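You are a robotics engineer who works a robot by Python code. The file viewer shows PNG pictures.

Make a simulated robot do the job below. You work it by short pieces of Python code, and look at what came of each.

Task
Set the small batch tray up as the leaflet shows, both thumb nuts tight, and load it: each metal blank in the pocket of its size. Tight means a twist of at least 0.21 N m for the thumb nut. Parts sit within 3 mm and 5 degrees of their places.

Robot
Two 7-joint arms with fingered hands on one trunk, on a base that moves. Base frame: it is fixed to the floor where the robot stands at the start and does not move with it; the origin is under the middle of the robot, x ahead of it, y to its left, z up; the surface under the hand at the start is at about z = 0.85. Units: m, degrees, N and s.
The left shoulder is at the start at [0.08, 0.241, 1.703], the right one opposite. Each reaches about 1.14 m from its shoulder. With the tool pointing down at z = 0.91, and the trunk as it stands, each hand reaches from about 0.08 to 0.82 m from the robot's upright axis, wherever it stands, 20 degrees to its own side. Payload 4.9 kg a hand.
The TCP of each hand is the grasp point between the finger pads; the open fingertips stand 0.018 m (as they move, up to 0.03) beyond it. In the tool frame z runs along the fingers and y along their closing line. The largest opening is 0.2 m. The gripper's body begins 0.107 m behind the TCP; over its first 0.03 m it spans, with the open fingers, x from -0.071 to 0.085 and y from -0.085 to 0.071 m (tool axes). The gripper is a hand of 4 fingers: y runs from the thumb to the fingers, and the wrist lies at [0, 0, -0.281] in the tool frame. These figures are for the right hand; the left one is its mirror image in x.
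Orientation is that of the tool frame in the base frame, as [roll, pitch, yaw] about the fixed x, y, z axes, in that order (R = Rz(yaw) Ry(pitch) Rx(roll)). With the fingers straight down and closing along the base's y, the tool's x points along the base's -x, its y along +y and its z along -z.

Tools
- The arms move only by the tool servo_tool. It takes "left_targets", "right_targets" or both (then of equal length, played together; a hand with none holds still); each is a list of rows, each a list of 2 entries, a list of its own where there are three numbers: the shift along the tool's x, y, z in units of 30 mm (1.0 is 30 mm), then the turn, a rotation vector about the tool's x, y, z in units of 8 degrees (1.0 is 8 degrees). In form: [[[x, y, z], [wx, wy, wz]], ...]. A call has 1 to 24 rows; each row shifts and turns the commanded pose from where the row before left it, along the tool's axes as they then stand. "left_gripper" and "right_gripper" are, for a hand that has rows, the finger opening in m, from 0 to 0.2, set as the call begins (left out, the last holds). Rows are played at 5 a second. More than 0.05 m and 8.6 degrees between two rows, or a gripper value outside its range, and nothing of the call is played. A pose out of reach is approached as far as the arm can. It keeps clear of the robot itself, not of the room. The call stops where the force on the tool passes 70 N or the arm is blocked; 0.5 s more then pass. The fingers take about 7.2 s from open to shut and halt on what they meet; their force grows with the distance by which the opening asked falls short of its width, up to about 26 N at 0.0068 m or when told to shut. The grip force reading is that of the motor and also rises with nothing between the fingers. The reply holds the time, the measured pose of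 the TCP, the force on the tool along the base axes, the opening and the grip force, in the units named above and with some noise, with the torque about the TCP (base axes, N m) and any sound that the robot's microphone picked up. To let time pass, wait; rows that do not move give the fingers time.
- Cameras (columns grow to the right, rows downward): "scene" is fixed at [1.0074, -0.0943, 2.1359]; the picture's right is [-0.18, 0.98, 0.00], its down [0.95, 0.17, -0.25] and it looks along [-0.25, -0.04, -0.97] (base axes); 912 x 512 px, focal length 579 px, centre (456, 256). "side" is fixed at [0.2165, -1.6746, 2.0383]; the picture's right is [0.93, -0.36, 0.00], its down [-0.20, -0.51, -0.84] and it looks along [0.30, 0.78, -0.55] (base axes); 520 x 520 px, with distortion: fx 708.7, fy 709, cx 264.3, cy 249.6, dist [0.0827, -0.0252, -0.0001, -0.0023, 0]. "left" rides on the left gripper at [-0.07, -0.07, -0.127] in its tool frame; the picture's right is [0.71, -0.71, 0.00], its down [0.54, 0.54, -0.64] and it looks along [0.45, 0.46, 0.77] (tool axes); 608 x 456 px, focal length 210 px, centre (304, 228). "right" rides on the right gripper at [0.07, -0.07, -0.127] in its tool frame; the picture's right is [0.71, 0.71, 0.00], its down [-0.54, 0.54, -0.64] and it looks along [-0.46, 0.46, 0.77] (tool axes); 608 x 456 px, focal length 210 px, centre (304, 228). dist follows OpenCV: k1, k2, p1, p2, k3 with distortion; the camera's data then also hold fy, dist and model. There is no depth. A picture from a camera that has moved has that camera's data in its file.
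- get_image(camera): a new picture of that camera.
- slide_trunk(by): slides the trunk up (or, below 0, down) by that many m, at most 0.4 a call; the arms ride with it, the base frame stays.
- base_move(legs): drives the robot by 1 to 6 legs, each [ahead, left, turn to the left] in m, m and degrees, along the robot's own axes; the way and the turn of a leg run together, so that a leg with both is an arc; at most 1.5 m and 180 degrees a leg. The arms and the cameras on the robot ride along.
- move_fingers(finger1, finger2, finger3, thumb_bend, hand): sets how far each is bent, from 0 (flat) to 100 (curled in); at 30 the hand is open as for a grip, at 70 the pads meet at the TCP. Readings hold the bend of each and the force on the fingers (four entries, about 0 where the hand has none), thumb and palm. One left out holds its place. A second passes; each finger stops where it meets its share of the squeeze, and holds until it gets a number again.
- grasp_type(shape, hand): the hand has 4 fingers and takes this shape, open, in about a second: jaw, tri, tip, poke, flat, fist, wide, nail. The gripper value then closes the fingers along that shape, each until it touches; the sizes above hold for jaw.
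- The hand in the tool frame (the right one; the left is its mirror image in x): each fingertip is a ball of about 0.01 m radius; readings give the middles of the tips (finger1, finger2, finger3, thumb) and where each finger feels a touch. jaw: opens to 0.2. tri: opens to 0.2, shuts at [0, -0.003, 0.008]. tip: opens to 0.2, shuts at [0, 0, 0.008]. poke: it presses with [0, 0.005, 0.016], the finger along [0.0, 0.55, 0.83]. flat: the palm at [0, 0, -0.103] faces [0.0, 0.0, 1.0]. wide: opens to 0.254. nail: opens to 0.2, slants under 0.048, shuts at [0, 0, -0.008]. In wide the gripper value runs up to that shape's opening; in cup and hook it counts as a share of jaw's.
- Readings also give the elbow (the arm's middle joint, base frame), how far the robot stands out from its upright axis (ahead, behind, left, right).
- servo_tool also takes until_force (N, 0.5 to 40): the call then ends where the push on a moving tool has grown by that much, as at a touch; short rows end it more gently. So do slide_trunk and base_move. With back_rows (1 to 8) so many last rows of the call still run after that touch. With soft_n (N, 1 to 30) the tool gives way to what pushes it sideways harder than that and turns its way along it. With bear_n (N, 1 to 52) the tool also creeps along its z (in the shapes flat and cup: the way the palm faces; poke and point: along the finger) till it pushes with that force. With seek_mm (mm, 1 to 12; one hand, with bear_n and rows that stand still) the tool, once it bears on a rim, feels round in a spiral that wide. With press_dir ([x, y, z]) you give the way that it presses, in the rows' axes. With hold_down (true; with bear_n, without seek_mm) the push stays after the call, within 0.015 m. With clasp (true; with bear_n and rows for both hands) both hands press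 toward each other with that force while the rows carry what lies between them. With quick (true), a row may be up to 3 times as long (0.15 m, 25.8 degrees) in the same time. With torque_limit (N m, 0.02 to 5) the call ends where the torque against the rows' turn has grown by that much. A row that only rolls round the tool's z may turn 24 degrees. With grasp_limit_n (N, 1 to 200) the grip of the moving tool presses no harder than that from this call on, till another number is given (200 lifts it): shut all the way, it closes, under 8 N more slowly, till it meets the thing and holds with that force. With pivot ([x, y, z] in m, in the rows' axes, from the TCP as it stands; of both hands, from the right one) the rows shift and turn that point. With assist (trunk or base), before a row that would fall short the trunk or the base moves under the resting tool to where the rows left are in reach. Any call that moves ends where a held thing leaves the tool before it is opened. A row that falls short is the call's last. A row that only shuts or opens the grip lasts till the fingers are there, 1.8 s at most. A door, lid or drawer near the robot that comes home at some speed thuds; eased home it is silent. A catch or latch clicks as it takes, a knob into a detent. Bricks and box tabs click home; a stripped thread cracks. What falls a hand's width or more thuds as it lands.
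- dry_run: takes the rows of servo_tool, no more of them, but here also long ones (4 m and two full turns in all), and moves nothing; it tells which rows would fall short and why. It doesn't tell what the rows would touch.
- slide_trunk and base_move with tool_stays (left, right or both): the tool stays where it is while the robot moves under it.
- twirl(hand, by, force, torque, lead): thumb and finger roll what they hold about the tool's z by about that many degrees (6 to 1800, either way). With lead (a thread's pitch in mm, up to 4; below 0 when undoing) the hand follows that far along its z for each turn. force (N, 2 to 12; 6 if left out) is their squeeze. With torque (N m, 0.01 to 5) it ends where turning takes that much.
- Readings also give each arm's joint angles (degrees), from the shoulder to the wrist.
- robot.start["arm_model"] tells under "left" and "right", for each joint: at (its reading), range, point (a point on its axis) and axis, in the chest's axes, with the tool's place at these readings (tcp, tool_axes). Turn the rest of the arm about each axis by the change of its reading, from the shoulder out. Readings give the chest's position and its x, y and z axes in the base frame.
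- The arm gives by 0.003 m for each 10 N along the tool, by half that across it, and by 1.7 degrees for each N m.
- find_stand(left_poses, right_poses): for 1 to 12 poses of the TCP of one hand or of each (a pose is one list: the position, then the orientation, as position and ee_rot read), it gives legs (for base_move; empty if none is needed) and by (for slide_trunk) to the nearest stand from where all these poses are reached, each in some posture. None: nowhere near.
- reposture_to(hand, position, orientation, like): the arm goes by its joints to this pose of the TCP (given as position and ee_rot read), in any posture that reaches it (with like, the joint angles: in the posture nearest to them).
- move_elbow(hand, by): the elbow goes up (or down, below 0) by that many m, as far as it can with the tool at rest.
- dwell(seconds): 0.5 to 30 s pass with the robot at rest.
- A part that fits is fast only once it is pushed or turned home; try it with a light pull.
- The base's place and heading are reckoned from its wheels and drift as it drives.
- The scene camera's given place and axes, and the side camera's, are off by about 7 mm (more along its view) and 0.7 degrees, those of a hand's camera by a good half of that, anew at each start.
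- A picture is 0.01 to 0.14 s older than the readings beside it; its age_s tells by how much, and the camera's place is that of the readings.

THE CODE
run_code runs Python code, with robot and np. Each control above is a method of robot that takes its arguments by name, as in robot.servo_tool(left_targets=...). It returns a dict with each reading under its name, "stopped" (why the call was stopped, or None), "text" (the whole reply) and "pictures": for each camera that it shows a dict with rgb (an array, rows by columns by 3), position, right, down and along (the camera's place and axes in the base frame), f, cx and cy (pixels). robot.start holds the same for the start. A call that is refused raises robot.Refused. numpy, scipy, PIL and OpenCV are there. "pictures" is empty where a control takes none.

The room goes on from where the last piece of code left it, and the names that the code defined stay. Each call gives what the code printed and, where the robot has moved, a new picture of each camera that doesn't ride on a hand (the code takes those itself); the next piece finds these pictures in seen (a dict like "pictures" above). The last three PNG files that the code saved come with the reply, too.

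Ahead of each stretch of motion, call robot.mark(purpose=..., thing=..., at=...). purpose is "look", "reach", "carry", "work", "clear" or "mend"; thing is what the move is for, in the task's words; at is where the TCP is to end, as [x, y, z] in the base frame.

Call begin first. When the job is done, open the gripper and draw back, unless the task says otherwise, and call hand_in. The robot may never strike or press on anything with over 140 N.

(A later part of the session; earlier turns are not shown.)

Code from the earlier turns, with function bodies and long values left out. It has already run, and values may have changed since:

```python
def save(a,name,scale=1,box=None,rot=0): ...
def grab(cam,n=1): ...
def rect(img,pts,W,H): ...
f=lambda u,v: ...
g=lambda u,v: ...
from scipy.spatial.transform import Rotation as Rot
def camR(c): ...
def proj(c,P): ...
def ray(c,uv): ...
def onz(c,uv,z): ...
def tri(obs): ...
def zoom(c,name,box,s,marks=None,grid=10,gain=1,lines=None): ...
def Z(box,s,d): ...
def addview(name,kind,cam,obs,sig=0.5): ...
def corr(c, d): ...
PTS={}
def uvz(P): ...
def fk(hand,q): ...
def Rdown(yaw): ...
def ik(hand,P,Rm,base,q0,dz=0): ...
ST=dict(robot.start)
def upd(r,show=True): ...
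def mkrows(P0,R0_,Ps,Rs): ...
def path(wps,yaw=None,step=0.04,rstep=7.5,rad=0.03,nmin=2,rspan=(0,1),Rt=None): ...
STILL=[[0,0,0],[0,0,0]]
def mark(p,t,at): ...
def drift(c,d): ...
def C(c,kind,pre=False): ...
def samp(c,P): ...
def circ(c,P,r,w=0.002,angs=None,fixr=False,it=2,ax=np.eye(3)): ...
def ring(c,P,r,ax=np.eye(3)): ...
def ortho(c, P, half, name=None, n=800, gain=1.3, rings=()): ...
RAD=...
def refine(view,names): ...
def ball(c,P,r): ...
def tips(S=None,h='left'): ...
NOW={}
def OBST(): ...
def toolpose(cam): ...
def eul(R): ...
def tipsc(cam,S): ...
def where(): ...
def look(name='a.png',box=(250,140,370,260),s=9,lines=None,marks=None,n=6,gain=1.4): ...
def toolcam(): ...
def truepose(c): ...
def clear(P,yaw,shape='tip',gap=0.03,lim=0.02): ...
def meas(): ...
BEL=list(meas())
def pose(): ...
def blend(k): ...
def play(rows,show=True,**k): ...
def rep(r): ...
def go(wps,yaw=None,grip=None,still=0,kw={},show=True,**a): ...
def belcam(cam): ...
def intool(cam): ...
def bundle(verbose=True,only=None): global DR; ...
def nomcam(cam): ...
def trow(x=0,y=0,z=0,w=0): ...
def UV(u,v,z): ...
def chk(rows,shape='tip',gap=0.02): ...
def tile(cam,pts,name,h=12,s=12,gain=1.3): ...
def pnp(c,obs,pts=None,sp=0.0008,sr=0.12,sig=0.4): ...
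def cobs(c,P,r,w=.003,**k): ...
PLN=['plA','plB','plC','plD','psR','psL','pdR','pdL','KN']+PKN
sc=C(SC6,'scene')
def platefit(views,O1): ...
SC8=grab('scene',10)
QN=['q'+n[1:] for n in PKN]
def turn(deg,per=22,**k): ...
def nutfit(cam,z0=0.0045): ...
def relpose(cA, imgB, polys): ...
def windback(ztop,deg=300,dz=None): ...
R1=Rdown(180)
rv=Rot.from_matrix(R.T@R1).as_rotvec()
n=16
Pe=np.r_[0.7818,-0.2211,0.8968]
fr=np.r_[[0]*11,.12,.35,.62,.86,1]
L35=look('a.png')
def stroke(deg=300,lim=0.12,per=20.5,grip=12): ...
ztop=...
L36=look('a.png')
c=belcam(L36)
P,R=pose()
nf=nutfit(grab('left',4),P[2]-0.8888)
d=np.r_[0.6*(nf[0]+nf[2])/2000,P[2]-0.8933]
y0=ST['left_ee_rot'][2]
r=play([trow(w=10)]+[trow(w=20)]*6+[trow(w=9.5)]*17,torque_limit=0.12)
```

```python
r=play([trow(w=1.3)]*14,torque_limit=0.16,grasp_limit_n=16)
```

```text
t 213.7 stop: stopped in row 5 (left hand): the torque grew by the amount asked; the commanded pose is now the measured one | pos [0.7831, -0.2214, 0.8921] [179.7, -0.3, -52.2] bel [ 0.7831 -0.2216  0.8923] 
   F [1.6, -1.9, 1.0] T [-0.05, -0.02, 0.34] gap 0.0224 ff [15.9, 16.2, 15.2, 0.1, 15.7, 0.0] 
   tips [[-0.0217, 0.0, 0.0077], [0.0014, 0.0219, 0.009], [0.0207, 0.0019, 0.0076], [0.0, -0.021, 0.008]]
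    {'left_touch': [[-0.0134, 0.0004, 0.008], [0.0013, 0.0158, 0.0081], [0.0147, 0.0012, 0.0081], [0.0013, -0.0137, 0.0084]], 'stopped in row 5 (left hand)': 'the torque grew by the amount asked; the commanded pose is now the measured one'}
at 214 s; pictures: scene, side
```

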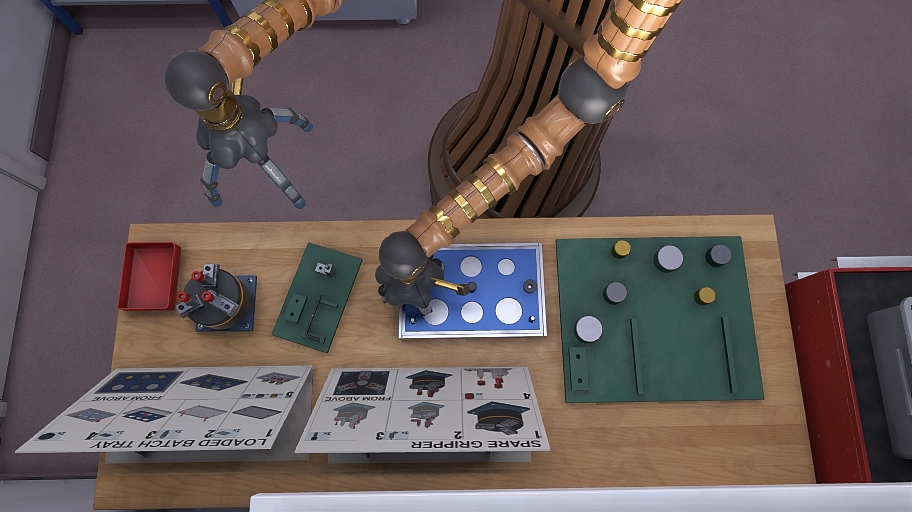

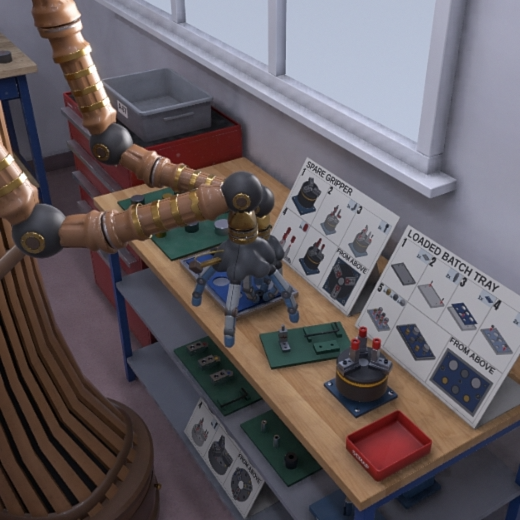

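```python
NOW['N2']=np.r_[PTS['SR'][:2],0.8885]; NOW['N1']=np.r_[PTS['SL'][:2],0.8885]
BR=dict(W=.027,G=.022,Y=.017)
def fclear(P,yaw,gap,obst):
    R=Rdown(yaw); g=gap/2+.009
    prof=[(g,.008),(g+.007,0),(g+.015,-.009),(g+.022,-.022),(g+.03,-.04)]
    W=np.array([[a*y,b*y,z] for a,b in((1,0),(-1,0),(0,1),(0,-1)) for y,z in prof])@R.T+P
    o={k:np.hypot(np.maximum(np.linalg.norm(W[:,:2]-Q[:2],axis=1)-r,0),np.maximum(W[:,2]-Q[2],0)).min()-.0125 for k,(Q,r) in obst.items() if np.linalg.norm(Q[:2]-P[:2])>.01}
    k=min(o,key=o.get); return round(o[k]*1000,1),k
JOBS=[('W2','qWR'),('W1','qWL'),('G2','qGF'),('G1','qGN'),('Y2','qYR'),('Y1','qYL')]
ob=OBST()
for v_ in (uvz(onz(sc,(637,356),.873))[1],uvz(onz(sc,(729,355),.873))[1]):
    for i,u_ in enumerate(np.arange(.80,.955,.008)): ob['rest%.2f_%d'%(v_,i)]=(UV(u_,v_,.873),.006)
for b,q in JOBS:
    r_=BR[b[0]]
    print(b,'pick ',[(y,)+fclear(np.r_[PTS[b][:2],.889],y,2*r_+.016,ob) for y in range(11,101,10)])
    print(q,'place',[(y,)+fclear(np.r_[PTS[q][:2],.895],y,2*r_+.009,ob) for y in range(11,101,10)])
    ob[b]=(np.r_[PTS[q][:2],.896],r_)
```

```text
W2 pick  [(11, np.float64(30.8), 'rest0.11_3'), (21, np.float64(31.5), 'rest0.11_1'), (31, np.float64(24.3), 'G2'), (41, np.float64(16.4), 'G2'), (51, np.float64(10.9), 'G2'), (61, np.float64(8.8), 'G2'), (71, np.float64(10.7), 'G2'), (81, np.float64(16.1), 'G2'), (91, np.float64(23.9), 'G2')]
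qWR place [(11, np.float64(3.6), 'D2'), (21, np.float64(-3.5), 'D2'), (31, np.float64(-6.8), 'D2'), (41, np.float64(-5.9), 'D2'), (51, np.float64(-2.9), 'N2'), (61, np.float64(-2.0), 'N2'), (71, np.float64(2.2), 'N2'), (81, np.float64(8.7), 'N2'), (91, np.float64(10.9), 'D2')]
W1 pick  [(11, np.float64(19.0), 'G1'), (21, np.float64(19.9), 'G1'), (31, np.float64(24.2), 'G1'), (41, np.float64(23.8), 'Y2'), (51, np.float64(22.1), 'Y2'), (61, np.float64(24.3), 'Y2'), (71, np.float64(23.0), 'Y1'), (81, np.float64(18.6), 'Y1'), (91, np.float64(17.7), 'Y1')]
qWL place [(11, np.float64(3.2), 'D1'), (21, np.float64(10.3), 'D1'), (31, np.float64(8.3), 'N1'), (41, np.float64(1.8), 'N1'), (51, np.float64(-2.4), 'N1'), (61, np.float64(-3.2), 'N1'), (71, np.float64(-6.3), 'D1'), (81, np.float64(-6.8), 'D1'), (91, np.float64(-3.9), 'D1')]
G2 pick  [(11, np.float64(21.0), 'Y1'), (21, np.float64(16.5), 'rest0.11_0'), (31, np.float64(11.8), 'rest0.11_0'), (41, np.float64(9.7), 'rest0.11_0'), (51, np.float64(10.6), 'rest0.11_0'), (61, np.float64(14.2), 'rest0.11_0'), (71, np.float64(19.9), 'rest0.11_0'), (81, np.float64(19.2), 'Y1'), (91, np.float64(18.4), 'Y1')]
qGF place [(11, np.float64(-12.5), 'knob'), (21, np.float64(-12.5), 'knob'), (31, np.float64(-5.4), 'knob'), (41, np.float64(2.1), 'knob'), (51, np.float64(9.4), 'knob'), (61, np.float64(9.9), 'knob'), (71, np.float64(2.7), 'knob'), (81, np.float64(-4.7), 'knob'), (91, np.float64(-12.5), 'knob')]
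G1 pick  [(11, np.float64(26.4), 'Y2'), (21, np.float64(34.1), 'Y2'), (31, np.float64(42.8), 'Y2'), (41, np.float64(34.5), 'Y2'), (51, np.float64(26.8), 'Y2'), (61, np.float64(20.8), 'Y2'), (71, np.float64(17.4), 'Y2'), (81, np.float64(17.3), 'Y2'), (91, np.float64(20.5), 'Y2')]
qGN place [(11, np.float64(-12.5), 'knob'), (21, np.float64(-12.5), 'knob'), (31, np.float64(-4.0), 'knob'), (41, np.float64(4.3), 'knob'), (51, np.float64(11.7), 'knob'), (61, np.float64(10.7), 'knob'), (71, np.float64(3.3), 'knob'), (81, np.float64(-5.2), 'knob'), (91, np.float64(-12.5), 'knob')]
Y2 pick  [(11, np.float64(21.4), 'rest0.30_0'), (21, np.float64(16.3), 'rest0.30_0'), (31, np.float64(11.8), 'rest0.30_0'), (41, np.float64(8.7), 'rest0.30_0'), (51, np.float64(7.9), 'rest0.30_0'), (61, np.float64(9.6), 'rest0.30_0'), (71, np.float64(13.4), 'rest0.30_0'), (81, np.float64(18.1), 'rest0.30_0'), (91, np.float64(23.5), 'rest0.30_0')]
qYR place [(11, np.float64(0.5), 'G1'), (21, np.float64(1.4), 'G1'), (31, np.float64(4.8), 'G1'), (41, np.float64(7.0), 'N2'), (51, np.float64(5.0), 'N2'), (61, np.float64(5.3), 'N2'), (71, np.float64(7.7), 'N2'), (81, np.float64(6.5), 'G1'), (91, np.float64(2.3), 'G1')]
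Y1 pick  [(11, np.float64(88.9), 'rest0.11_0'), (21, np.float64(88.8), 'rest0.11_0'), (31, np.float64(91.3), 'rest0.11_0'), (41, np.float64(95.9), 'rest0.11_0'), (51, np.float64(102.3), 'rest0.11_0'), (61, np.float64(109.9), 'rest0.11_0'), (71, np.float64(102.4), 'rest0.11_0'), (81, np.float64(95.9), 'rest0.11_0'), (91, np.float64(91.3), 'rest0.11_0')]
qYL place [(11, np.float64(0.3), 'G1'), (21, np.float64(2.1), 'G1'), (31, np.float64(6.4), 'G1'), (41, np.float64(7.5), 'N1'), (51, np.float64(5.4), 'N1'), (61, np.float64(5.3), 'N1'), (71, np.float64(7.4), 'N1'), (81, np.float64(4.5), 'G1'), (91, np.float64(1.1), 'G1')]
at 214 s; pictures: none, as the robot has not moved
```

```python
def leave_and_pick(b,yaw,name):
    B=PTS[b]; P,R=pose(); gap=2*BR[b[0]]+.016
    mark('reach',name,[B[0],B[1],.889])
    rows=path([np.r_[P[:2],.945],[B[0],B[1],.94],[B[0],B[1],.889]],yaw,step=0.042,rad=0.025,rspan=(.1,.85))
    play(rows,left_gripper=gap)
    play([STILL],left_gripper=0.0,grasp_limit_n=16)
P,R=pose(); mark('clear','thumb nut',P+[0,0,.05])
play([STILL],left_gripper=0.038); blend(1)
P,R=pose(); go([P+[0,0,.024]],step=0.015,show=False)
leave_and_pick('W2',-2,'large metal blank')
L37=grab('left',6); SC10=grab('scene',10); sc=C(SC10,'scene')
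print('blank in tool',circ(intool(L37),[0,0,-.001],.0265,.003))
def trayfit(img):
    sc=C(img,'scene'); o={}
    for n in QN: o[n]=circ(sc,np.r_[PTS[n][:2],.8690],RAD[n]-.001,.003)
    return o
a,b=trayfit(SC8),trayfit(SC10)
for n in QN: print(n,round(b[n][1]*2000,1),'moved',((b[n][0]-a[n][0])*1000).round(1),'vs model',((b[n][0]-PTS[n])*1000).round(1))
zoom(SC10,'a.png',(385,225,565,350),7)
zoom(L37,'b.png',(0,0,608,456),2,gain=1.2,grid=50)
```

```text
t 214.9 stop: None | pos [0.7823, -0.2203, 0.8918] [179.7, -0.2, -52.8] bel [ 0.7828 -0.2213  0.8922] 
   F [-0.2, 0.3, 0.0] T [-0.01, -0.04, 0.0] gap 0.0371 ff [0.0, 0.0, 0.0, 0.1, 0.0, 0.1] 
   tips [[-0.0291, 0.0, 0.008], [0.0, 0.0293, 0.008], [0.03, 0.0004, 0.0081], [-0.0001, -0.0282, 0.0076]]
    {'left_mean force': [0.6, -0.87, 0.53]}
t 218.8 stop: None | pos [0.8038, 0.1642, 0.8895] [-180.0, -0.4, -1.7] bel [0.804  0.1628 0.8892] 
   F [-0.1, -0.2, 3.7] T [-0.03, -0.13, 0.02] gap 0.0691 ff [0.1, 0.0, 3.9, 0.0, 0.1, 0.1] 
   tips [[-0.0451, -0.0006, 0.0081], [0.0009, 0.0452, 0.0083], [0.0438, -0.0001, 0.0072], [-0.0001, -0.0436, 0.0084]]
    {'left_touch': [None, None, [0.0421, 0.0025, 0.0192], None]}
t 220.9 stop: None | pos [0.8022, 0.1617, 0.8874] [-179.9, -0.1, -1.7] bel [0.8034 0.1624 0.8887] 
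   F [0.4, 0.8, 0.2] T [-0.01, 0.01, 0.0] gap 0.049 ff [15.0, 15.1, 13.1, 0.0, 16.0, 0.0] 
   tips [[-0.0344, 0.0008, 0.0078], [0.0009, 0.0354, 0.0076], [0.035, 0.0006, 0.0068], [-0.0003, -0.0332, 0.008]]
    {'left_mean force': [0.54, 0.5, 2.78], 'left_touch': [[-0.0265, -0.0003, 0.0072], [0.0009, 0.0284, 0.0079], [0.028, 0.0, 0.0067], [0.0005, -0.0263, 0.0074]]}
blank in tool (array([ 0.0003,  0.0015, -0.001 ]), np.float64(0.027136114720088676), np.float64(0.00021816883480810755), np.float64(1.0))
qYR 36.5 moved [-0. -0.  0.] vs model [-0.6 -0.7 -1.5]
qGN 46.5 moved [-0.  0.  0.] vs model [ 0.  -0.3 -1.5]
qYL 36.5 moved [-0.  0.  0.] vs model [-0.3  0.  -1.5]
qWR 56.9 moved [-0. -0.  0.] vs model [ 0.1 -0.7 -1.5]
qGF 46.8 moved [-0. -0.  0.] vs model [-0.  -0.5 -1.5]
qWL 56.9 moved [-0.  -0.1  0. ] vs model [-0.  -0.2 -1.5]
at 221 s; pictures: scene, side, a.png, b.png
```

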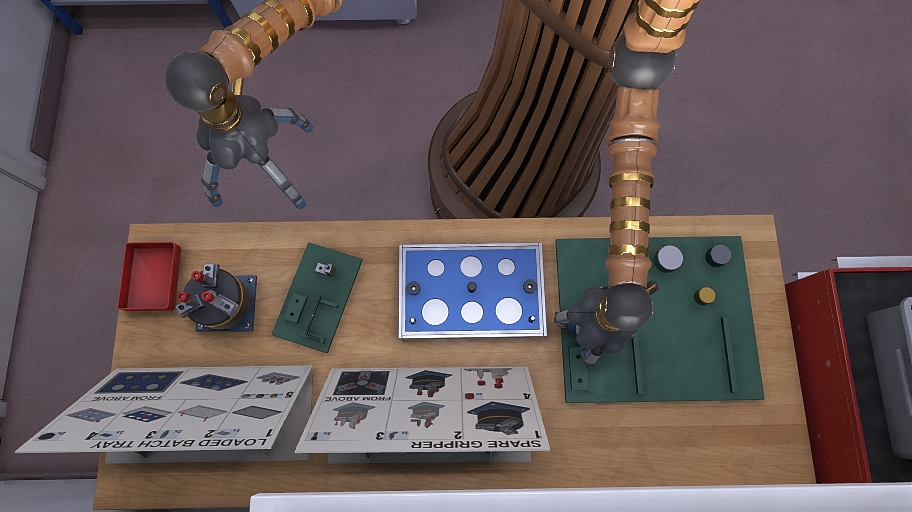

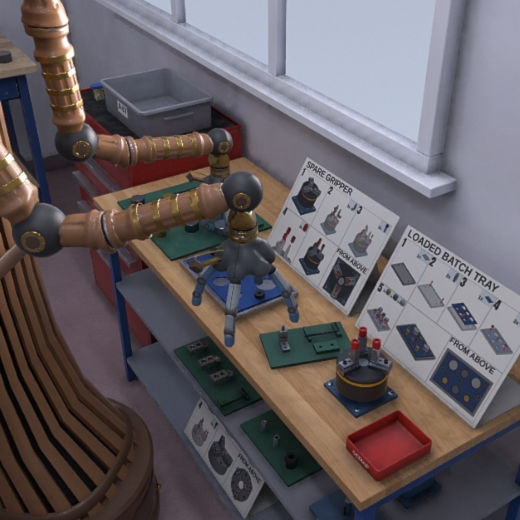

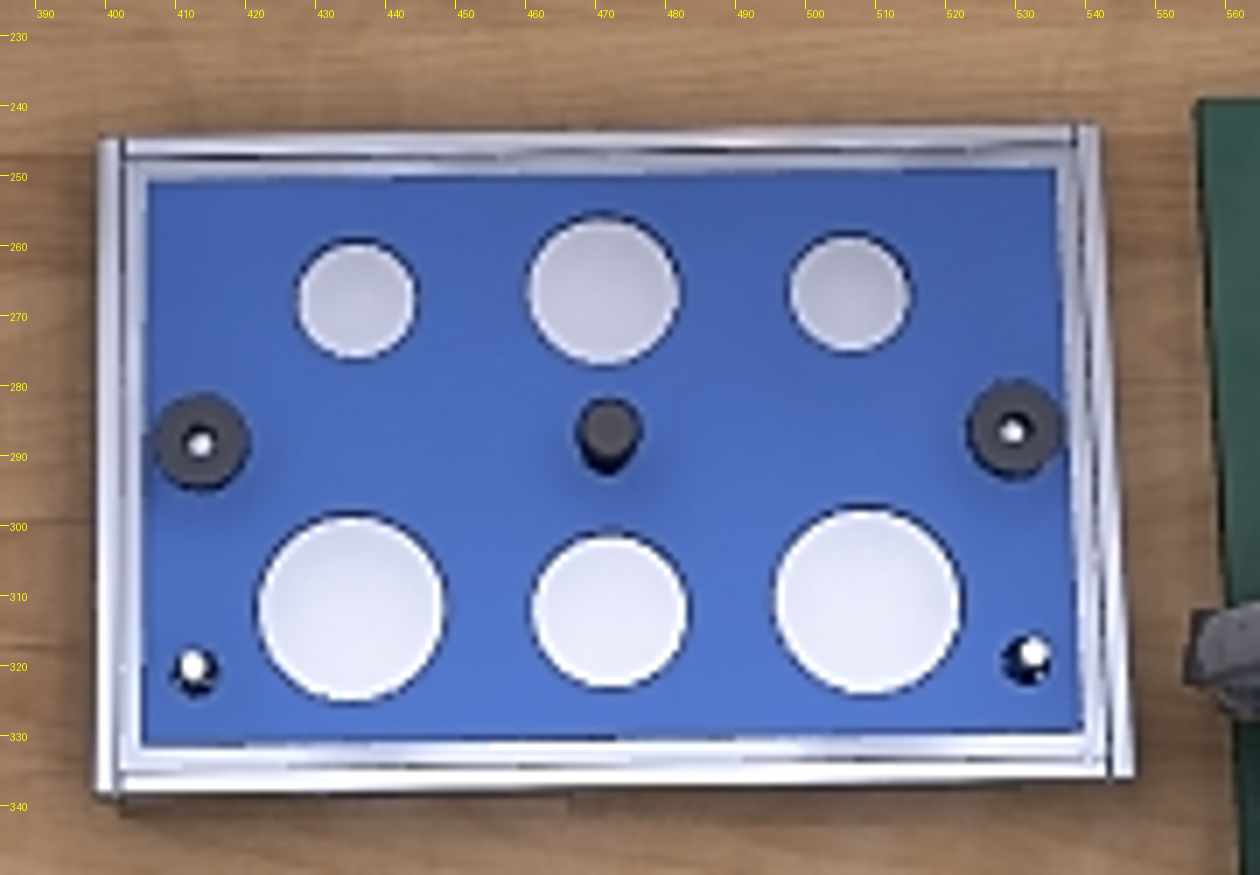

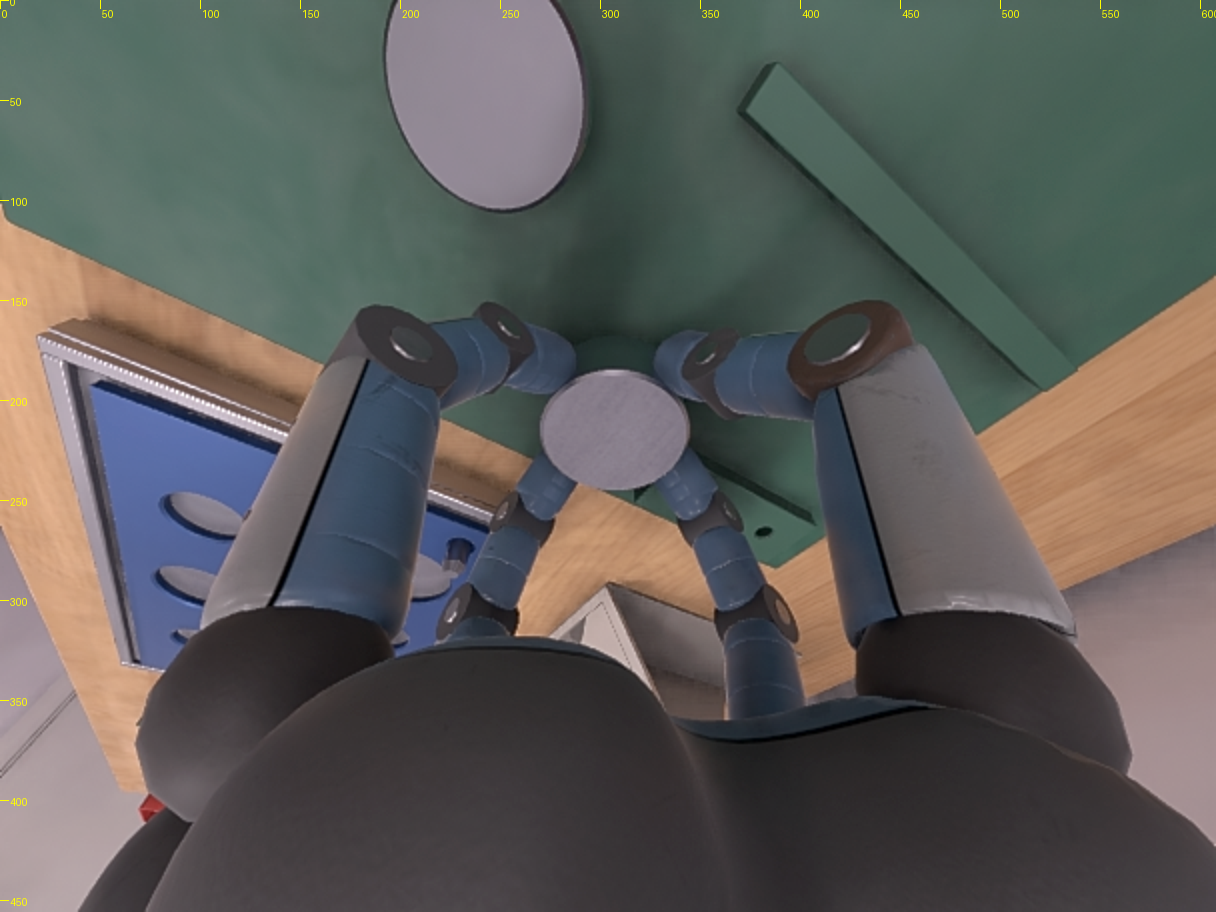

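```python
for n in QN: PTS[n]=np.r_[(PTS[n][:2]+b[n][0][:2])/2,0.8712]
def carry(bn,q,name,off):
    Q=PTS[q]; P,R=pose(); R1=Rdown(eul(R)[2]); Tq=Q-R1@np.r_[off[:2],0]
    mark('carry',name,[Tq[0],Tq[1],.895])
    go([np.r_[P[:2],.95],[Tq[0],Tq[1],.95],[Tq[0],Tq[1],.909]],Rt=R1,step=0.038,rad=0.022)
    cam=grab('left',6); c=belcam(cam)
    zoom(c,'a.png',(0,0,608,456),2,lines=[ring(c,PTS[n],RAD[n]) for n in QN],marks=proj(c,np.array([PTS['E1'],PTS['E2'],NOW['N1'],NOW['N2'],NOW['knob']])),gain=1.2,grid=50)
    bt=circ(intool(cam),[0,0,-.0015],BR[bn[0]]-.0003,.003); print('blank in tool',bt)
    return cam,c,bt[0]
def touchoff():
    t=ST['left_touch']; f=ST['left_fingertips']
    return np.array([(t[0][0]+t[2][0]+f[0][0]+f[2][0])/4,(t[1][1]+t[3][1]+f[1][1]+f[3][1])/4])
cam,c,bt=carry('W2','qWR','large metal blank',touchoff()); print(touchoff())
```

```text
t 224.2 stop: None | pos [0.8231, -0.1673, 0.909] [-179.9, -0.1, -1.7] bel [ 0.8223 -0.1662  0.9091] 
   F [-0.1, 0.6, -2.1] T [-0.02, 0.0, -0.02] gap 0.0486 ff [15.1, 15.4, 12.0, 0.0, 16.0, 0.1] 
   tips [[-0.0344, 0.0001, 0.0071], [0.0002, 0.0353, 0.0083], [0.0347, -0.0001, 0.0065], [-0.0003, -0.0332, 0.008]]
    {'left_touch': [[-0.027, 0.0001, 0.0079], [-0.0001, 0.0288, 0.0079], [0.028, -0.0004, 0.0071], [-0.0002, -0.0254, 0.0084]]}
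blank in tool (array([-0.0012,  0.0003, -0.0015]), np.float64(0.027727249965733815), np.float64(0.0002712667113841556), np.float64(1.0))
[0.0003 0.0014]
at 224 s; pictures: scene, side, a.png
```

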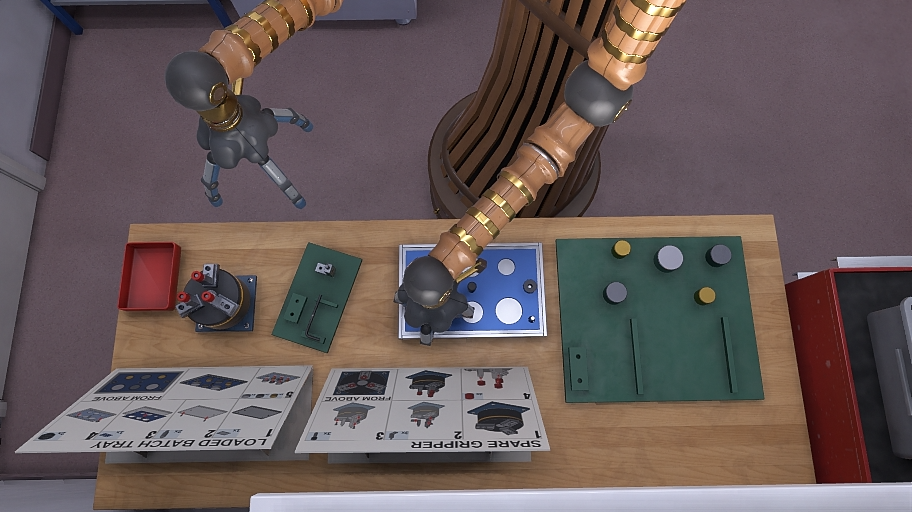

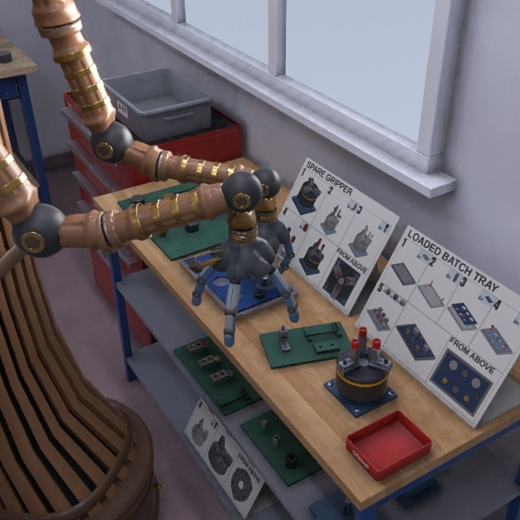

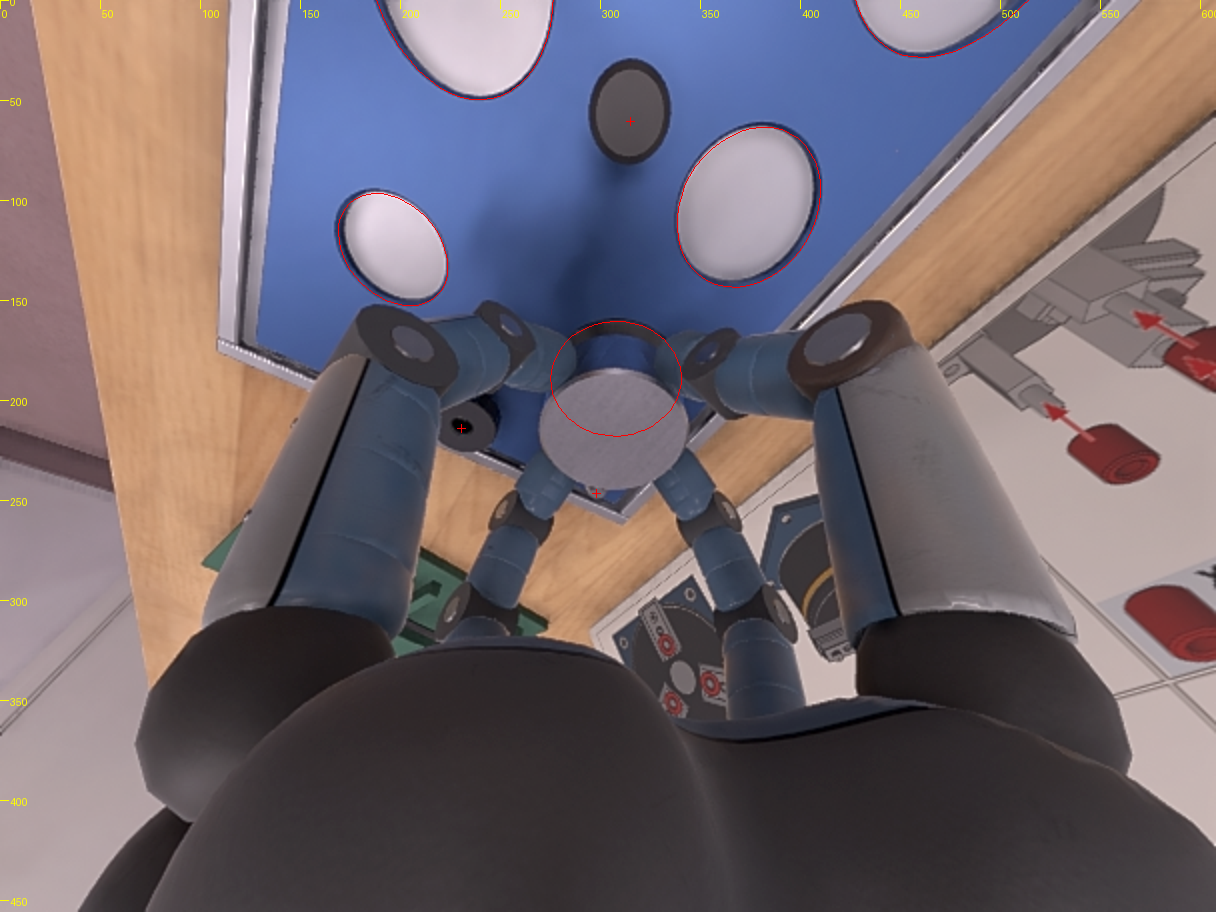

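```python
def setdown(bn,q,name,d=(0,0)):
    d=np.array(d,float)
    r=play([trow(*d*.6,.003),trow(*d*.4,.0035)]+[trow(z=.003)]*4,until_force=4+0)
    ok=BEL[0][2]<0.8978 and r['stopped']
    if ok:
        P,R=pose(); mark('clear',name,P+[0,0,.05])
        play([STILL],left_gripper=2*BR[bn[0]]+.009); NOW[bn]=np.r_[PTS[q][:2],.896]
    cam=grab('left',5); c=belcam(cam)
    zoom(c,'b.png',(200,120,420,290),5,lines=[ring(c,PTS[q],RAD[q]),ring(c,np.r_[PTS[q][:2],.896],BR[bn[0]])],gain=1.3)
    return ok
ok=setdown('W2','qWR','large metal blank',(-.0003,0.0002)); print(ok)
```

```text
t 226.1 stop: stopped in row 6 (left hand): the force on the tool changed by as much as was asked; the commanded pose now lies on the row's line, as far along as the tool got | pos [0.8222, -0.1663, 0.8937] [-179.9, -0.1, -1.7] bel [ 0.8218 -0.1666  0.8935] 
   F [0.5, 0.6, -1.1] T [0.0, 0.05, 0.0] gap 0.0493 ff [15.8, 16.5, 13.5, 0.1, 15.7, 0.0] 
   tips [[-0.0344, 0.0001, 0.0071], [0.0004, 0.0348, 0.007], [0.035, -0.0003, 0.0073], [-0.0003, -0.0332, 0.008]]
    {'left_touch': [[-0.0272, 0.0001, 0.0085], [0.0005, 0.0288, 0.0074], [0.0278, -0.0007, 0.0075], [0.0004, -0.0261, 0.0078]], 'stopped in row 6 (left hand)': "the force on the tool changed by as much as was asked; the commanded pose now lies on the row's line, as far along as the tool got"}
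t 227.3 stop: None | pos [0.8222, -0.1668, 0.8938] [-179.9, -0.1, -1.7] bel [ 0.8218 -0.1668  0.8935] 
   F [0.0, 0.4, 0.8] T [0.0, 0.0, 0.0] gap 0.0637 ff [0.0, 0.0, 0.1, 0.0, 0.0, 0.0] 
   tips [[-0.0416, 0.0002, 0.0076], [0.0012, 0.0415, 0.0075], [0.0413, 0.0002, 0.0076], [0.0, -0.0407, 0.0075]]
    {'left_mean force': [-0.04, 0.52, 0.12]}
stopped in row 6 (left hand): the force on the tool changed by as much as was asked; the commanded pose now lies on the row's line, as far along as the tool got
at 227 s; pictures: scene, side, b.png
```

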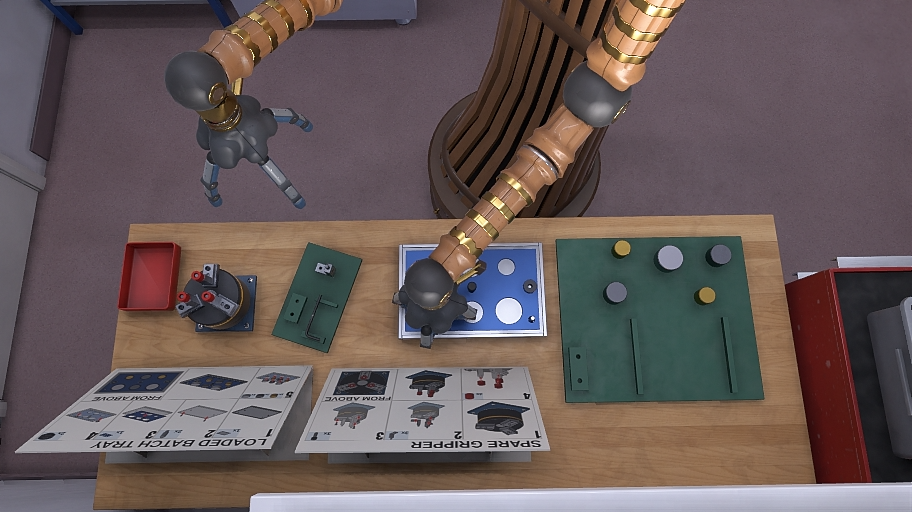

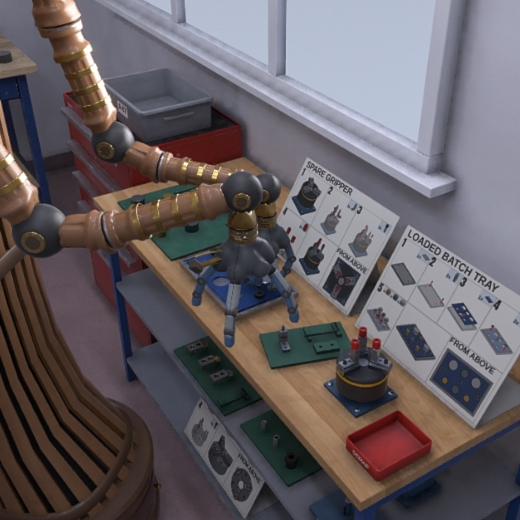

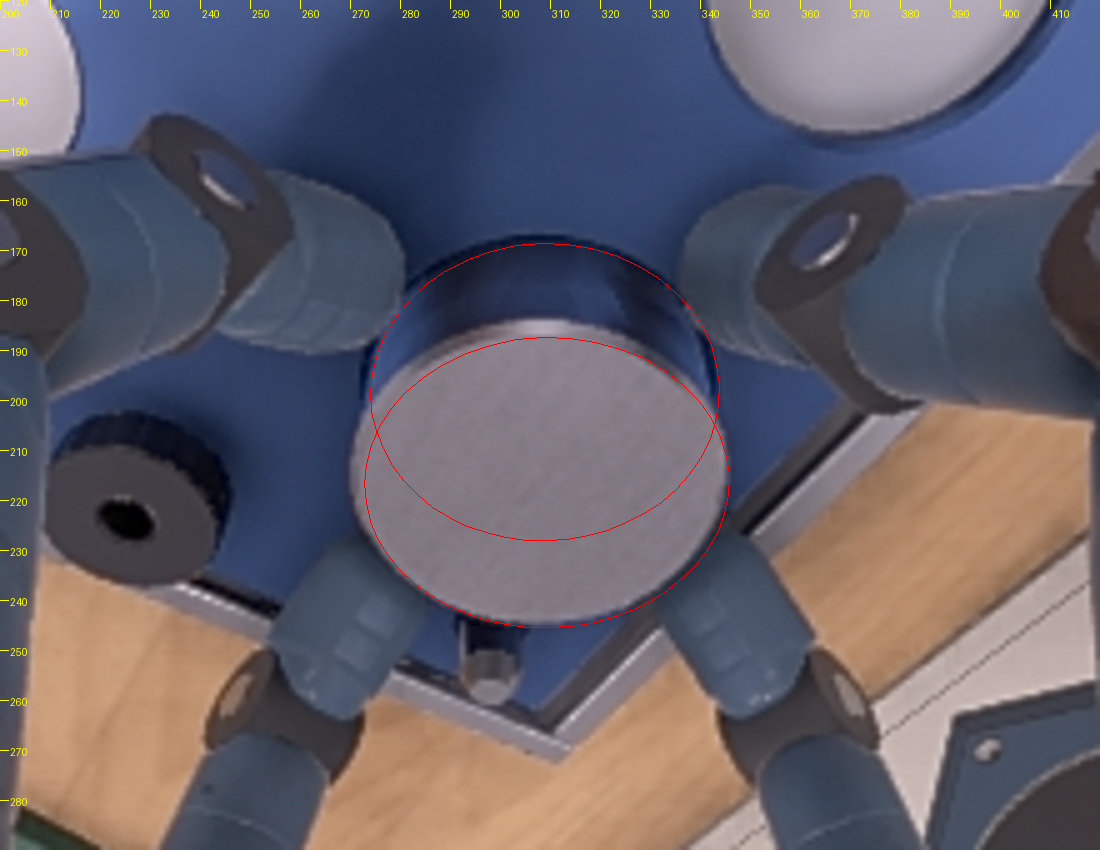

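```python
def leave_and_pick(b,yaw,name):
    B=PTS[b]; P,R=pose(); gap=2*BR[b[0]]+.016
    rows=path([np.r_[P[:2],.945],[B[0],B[1],.94],[B[0],B[1],.8895]],yaw,step=0.042,rad=0.02,rspan=(.1,.85))
    t=robot.dry_run(left_targets=rows)['text']; assert t.startswith('every row'),t
    mark('reach',name,[B[0],B[1],.8895])
    r=play(rows,left_gripper=gap); assert not r['stopped'] and max(r['left_finger forces'])<2
    play([STILL],left_gripper=0.0,grasp_limit_n=16)
leave_and_pick('W1',25,'large metal blank')
cam,c,bt=carry('W1','qWL','large metal blank',touchoff()); print(touchoff())
```

```text
t 231.7 stop: None | pos [0.621, 0.3188, 0.8884] [179.9, 0.4, 24.6] bel [0.6196 0.3187 0.8891] 
   F [0.0, 0.1, -0.5] T [-0.01, -0.01, -0.02] gap 0.071 ff [0.0, 0.1, 0.0, 0.1, 0.0, 0.0] 
   tips [[-0.0446, -0.0002, 0.0086], [0.0001, 0.0446, 0.008], [0.0444, -0.0005, 0.0084], [-0.0002, -0.0453, 0.008]]
t 233.1 stop: None | pos [0.621, 0.3189, 0.8879] [180.0, 0.4, 24.6] bel [0.62   0.3189 0.8886] 
   F [-0.3, -0.1, 0.7] T [-0.02, 0.01, 0.0] gap 0.0531 ff [12.3, 13.4, 12.0, 0.1, 13.3, 0.0] 
   tips [[-0.0357, -0.0003, 0.0077], [-0.0006, 0.0338, 0.0076], [0.0333, -0.0003, 0.0082], [0.0002, -0.0354, 0.0081]]
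    {'left_mean force': [-0.21, -0.03, 0.11], 'left_touch': [[-0.0291, 0.0012, 0.0066], [0.0008, 0.0272, 0.0081], [0.0265, -0.0013, 0.0074], [-0.0009, -0.0292, 0.0081]]}
t 236.6 stop: None | pos [0.7951, -0.0089, 0.9096] [179.9, 0.1, 24.7] bel [ 0.7947 -0.0097  0.9092] 
   F [-0.1, 0.4, -1.9] T [-0.02, 0.01, 0.04] gap 0.0534 ff [13.0, 14.4, 13.0, 0.1, 14.0, 0.0] 
   tips [[-0.0357, -0.0003, 0.0077], [-0.0006, 0.0338, 0.0076], [0.0333, -0.0003, 0.0082], [-0.0001, -0.0344, 0.0075]]
    {'left_touch': [[-0.0294, 0.0008, 0.0071], [0.0003, 0.0269, 0.0086], [0.0256, -0.0012, 0.0069], [-0.0009, -0.0288, 0.0065]]}
blank in tool (array([-0.0018, -0.001 , -0.0015]), np.float64(0.02707847073998357), np.float64(0.00023807126287881883), np.float64(1.0))
[-0.0015 -0.0006]
at 237 s; pictures: scene, side, a.png
```

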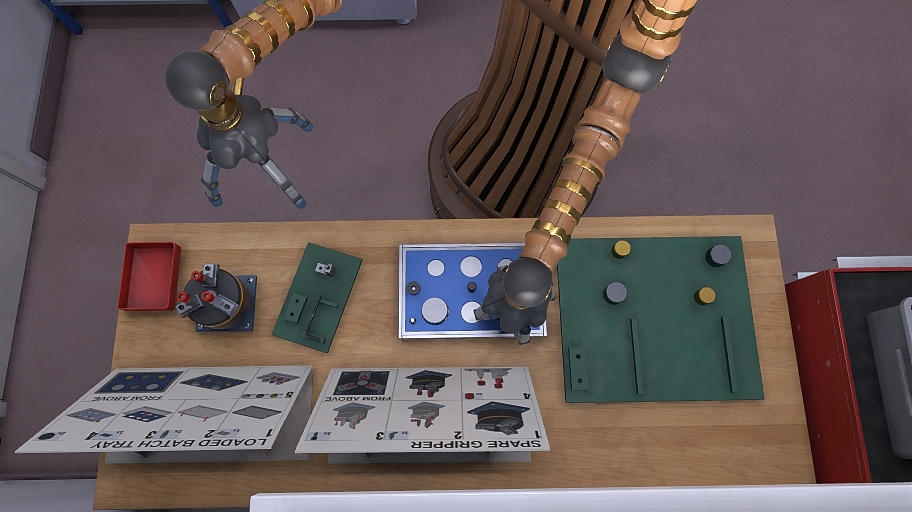

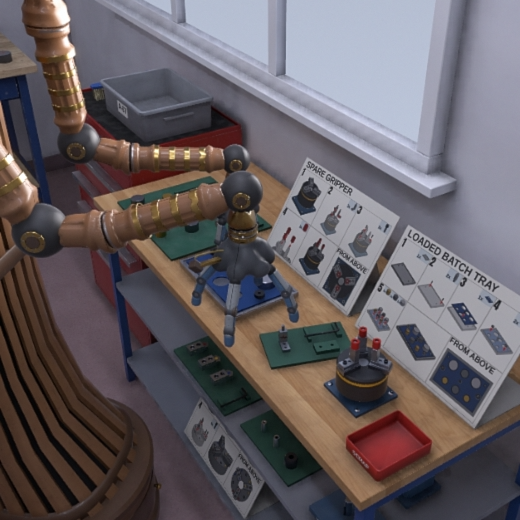

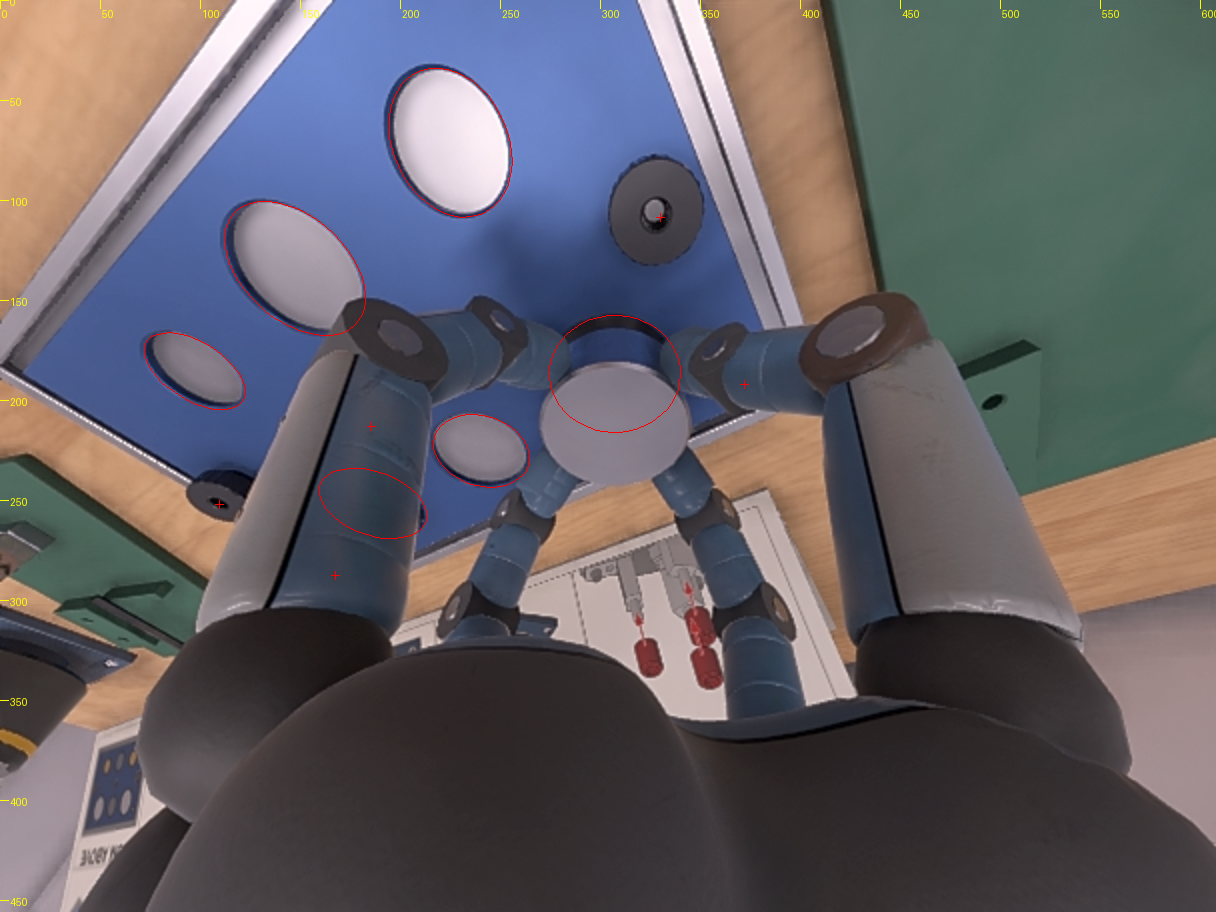

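```python
ok=setdown('W1','qWL','large metal blank',(-.0005,0.0002)); assert ok
leave_and_pick('G2',56,'middle metal blank')
cam,c,bt=carry('G2','qGF','middle metal blank',touchoff()); print(touchoff())
```

```text
t 238.3 stop: stopped in row 6 (left hand): the force on the tool changed by as much as was asked; the commanded pose now lies on the row's line, as far along as the tool got | pos [0.7956, -0.0083, 0.8964] [179.7, -0.1, 24.8] bel [ 0.7955 -0.0092  0.8968] 
   F [-0.2, -2.2, -2.2] T [-0.1, -0.01, 0.0] gap 0.053 ff [14.1, 15.0, 12.9, 0.0, 13.7, 0.0] 
   tips [[-0.0357, -0.0003, 0.0077], [-0.0013, 0.0337, 0.0081], [0.0341, -0.0003, 0.008], [-0.0001, -0.0344, 0.0075]]
    {'left_touch': [[-0.0293, 0.0013, 0.0065], [0.0001, 0.0272, 0.008], [0.0256, -0.0015, 0.0083], [-0.0009, -0.0281, 0.0068]], 'stopped in row 6 (left hand)': "the force on the tool changed by as much as was asked; the commanded pose now lies on the row's line, as far along as the tool got"}
t 239.6 stop: None | pos [0.7939, -0.0077, 0.8958] [179.8, -0.1, 24.8] bel [ 0.795  -0.0089  0.8967] 
   F [-0.2, 0.3, -0.6] T [0.01, -0.02, 0.02] gap 0.0621 ff [0.0, 0.0, 0.0, 0.0, 0.1, 0.1] 
   tips [[-0.0408, 0.0002, 0.0077], [-0.0011, 0.0411, 0.0085], [0.0401, 0.0005, 0.0076], [0.0004, -0.0406, 0.0076]]
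    {'left_mean force': [0.55, -0.8, -0.9]}
t 242.1 stop: None | pos [0.715, 0.2128, 0.8902] [-179.6, -0.2, 56.2] bel [0.7156 0.2114 0.89  ] 
   F [0.0, 0.2, 0.8] T [0.0, -0.03, 0.02] gap 0.0596 ff [0.0, 0.0, 0.0, 0.0, 0.1, 0.0] 
   tips [[-0.0401, -0.0005, 0.0083], [-0.0005, 0.0405, 0.0077], [0.0401, 0.0005, 0.0076], [0.0004, -0.0406, 0.0076]]
t 244.3 stop: None | pos [0.7155, 0.2137, 0.8904] [-179.7, -0.2, 56.1] bel [0.7155 0.212  0.8901] 
   F [0.3, 0.2, -0.5] T [0.0, 0.0, 0.03] gap 0.0407 ff [14.7, 14.1, 14.3, 0.1, 13.9, 0.0] 
   tips [[-0.0295, -0.0001, 0.0074], [0.0008, 0.0303, 0.0068], [0.0306, -0.0003, 0.008], [0.0004, -0.0283, 0.0067]]
    {'left_mean force': [0.11, -0.11, 0.3], 'left_touch': [[-0.0223, 0.0007, 0.0073], [0.0009, 0.0241, 0.0068], [0.023, -0.0002, 0.008], [-0.0003, -0.0209, 0.0073]]}
t 247.3 stop: None | pos [0.8085, -0.0867, 0.9102] [-179.9, 0.0, 56.2] bel [ 0.8085 -0.0871  0.9096] 
   F [-0.1, -0.4, -3.3] T [-0.02, -0.01, -0.01] gap 0.0407 ff [14.5, 14.1, 14.4, 0.1, 13.1, 0.0] 
   tips [[-0.0295, -0.0001, 0.0074], [0.0008, 0.0303, 0.0068], [0.0306, -0.0003, 0.008], [0.0004, -0.0283, 0.0067]]
    {'left_touch': [[-0.0223, 0.0004, 0.0081], [0.0006, 0.0247, 0.0068], [0.023, -0.0004, 0.0075], [-0.0002, -0.0208, 0.0066]]}
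blank in tool (array([-0.0012,  0.0001, -0.0015]), np.float64(0.02150487143355563), np.float64(0.00015806738178635038), np.float64(1.0))
[0.0004 0.0015]
at 247 s; pictures: scene, side, b.png, a.png
```

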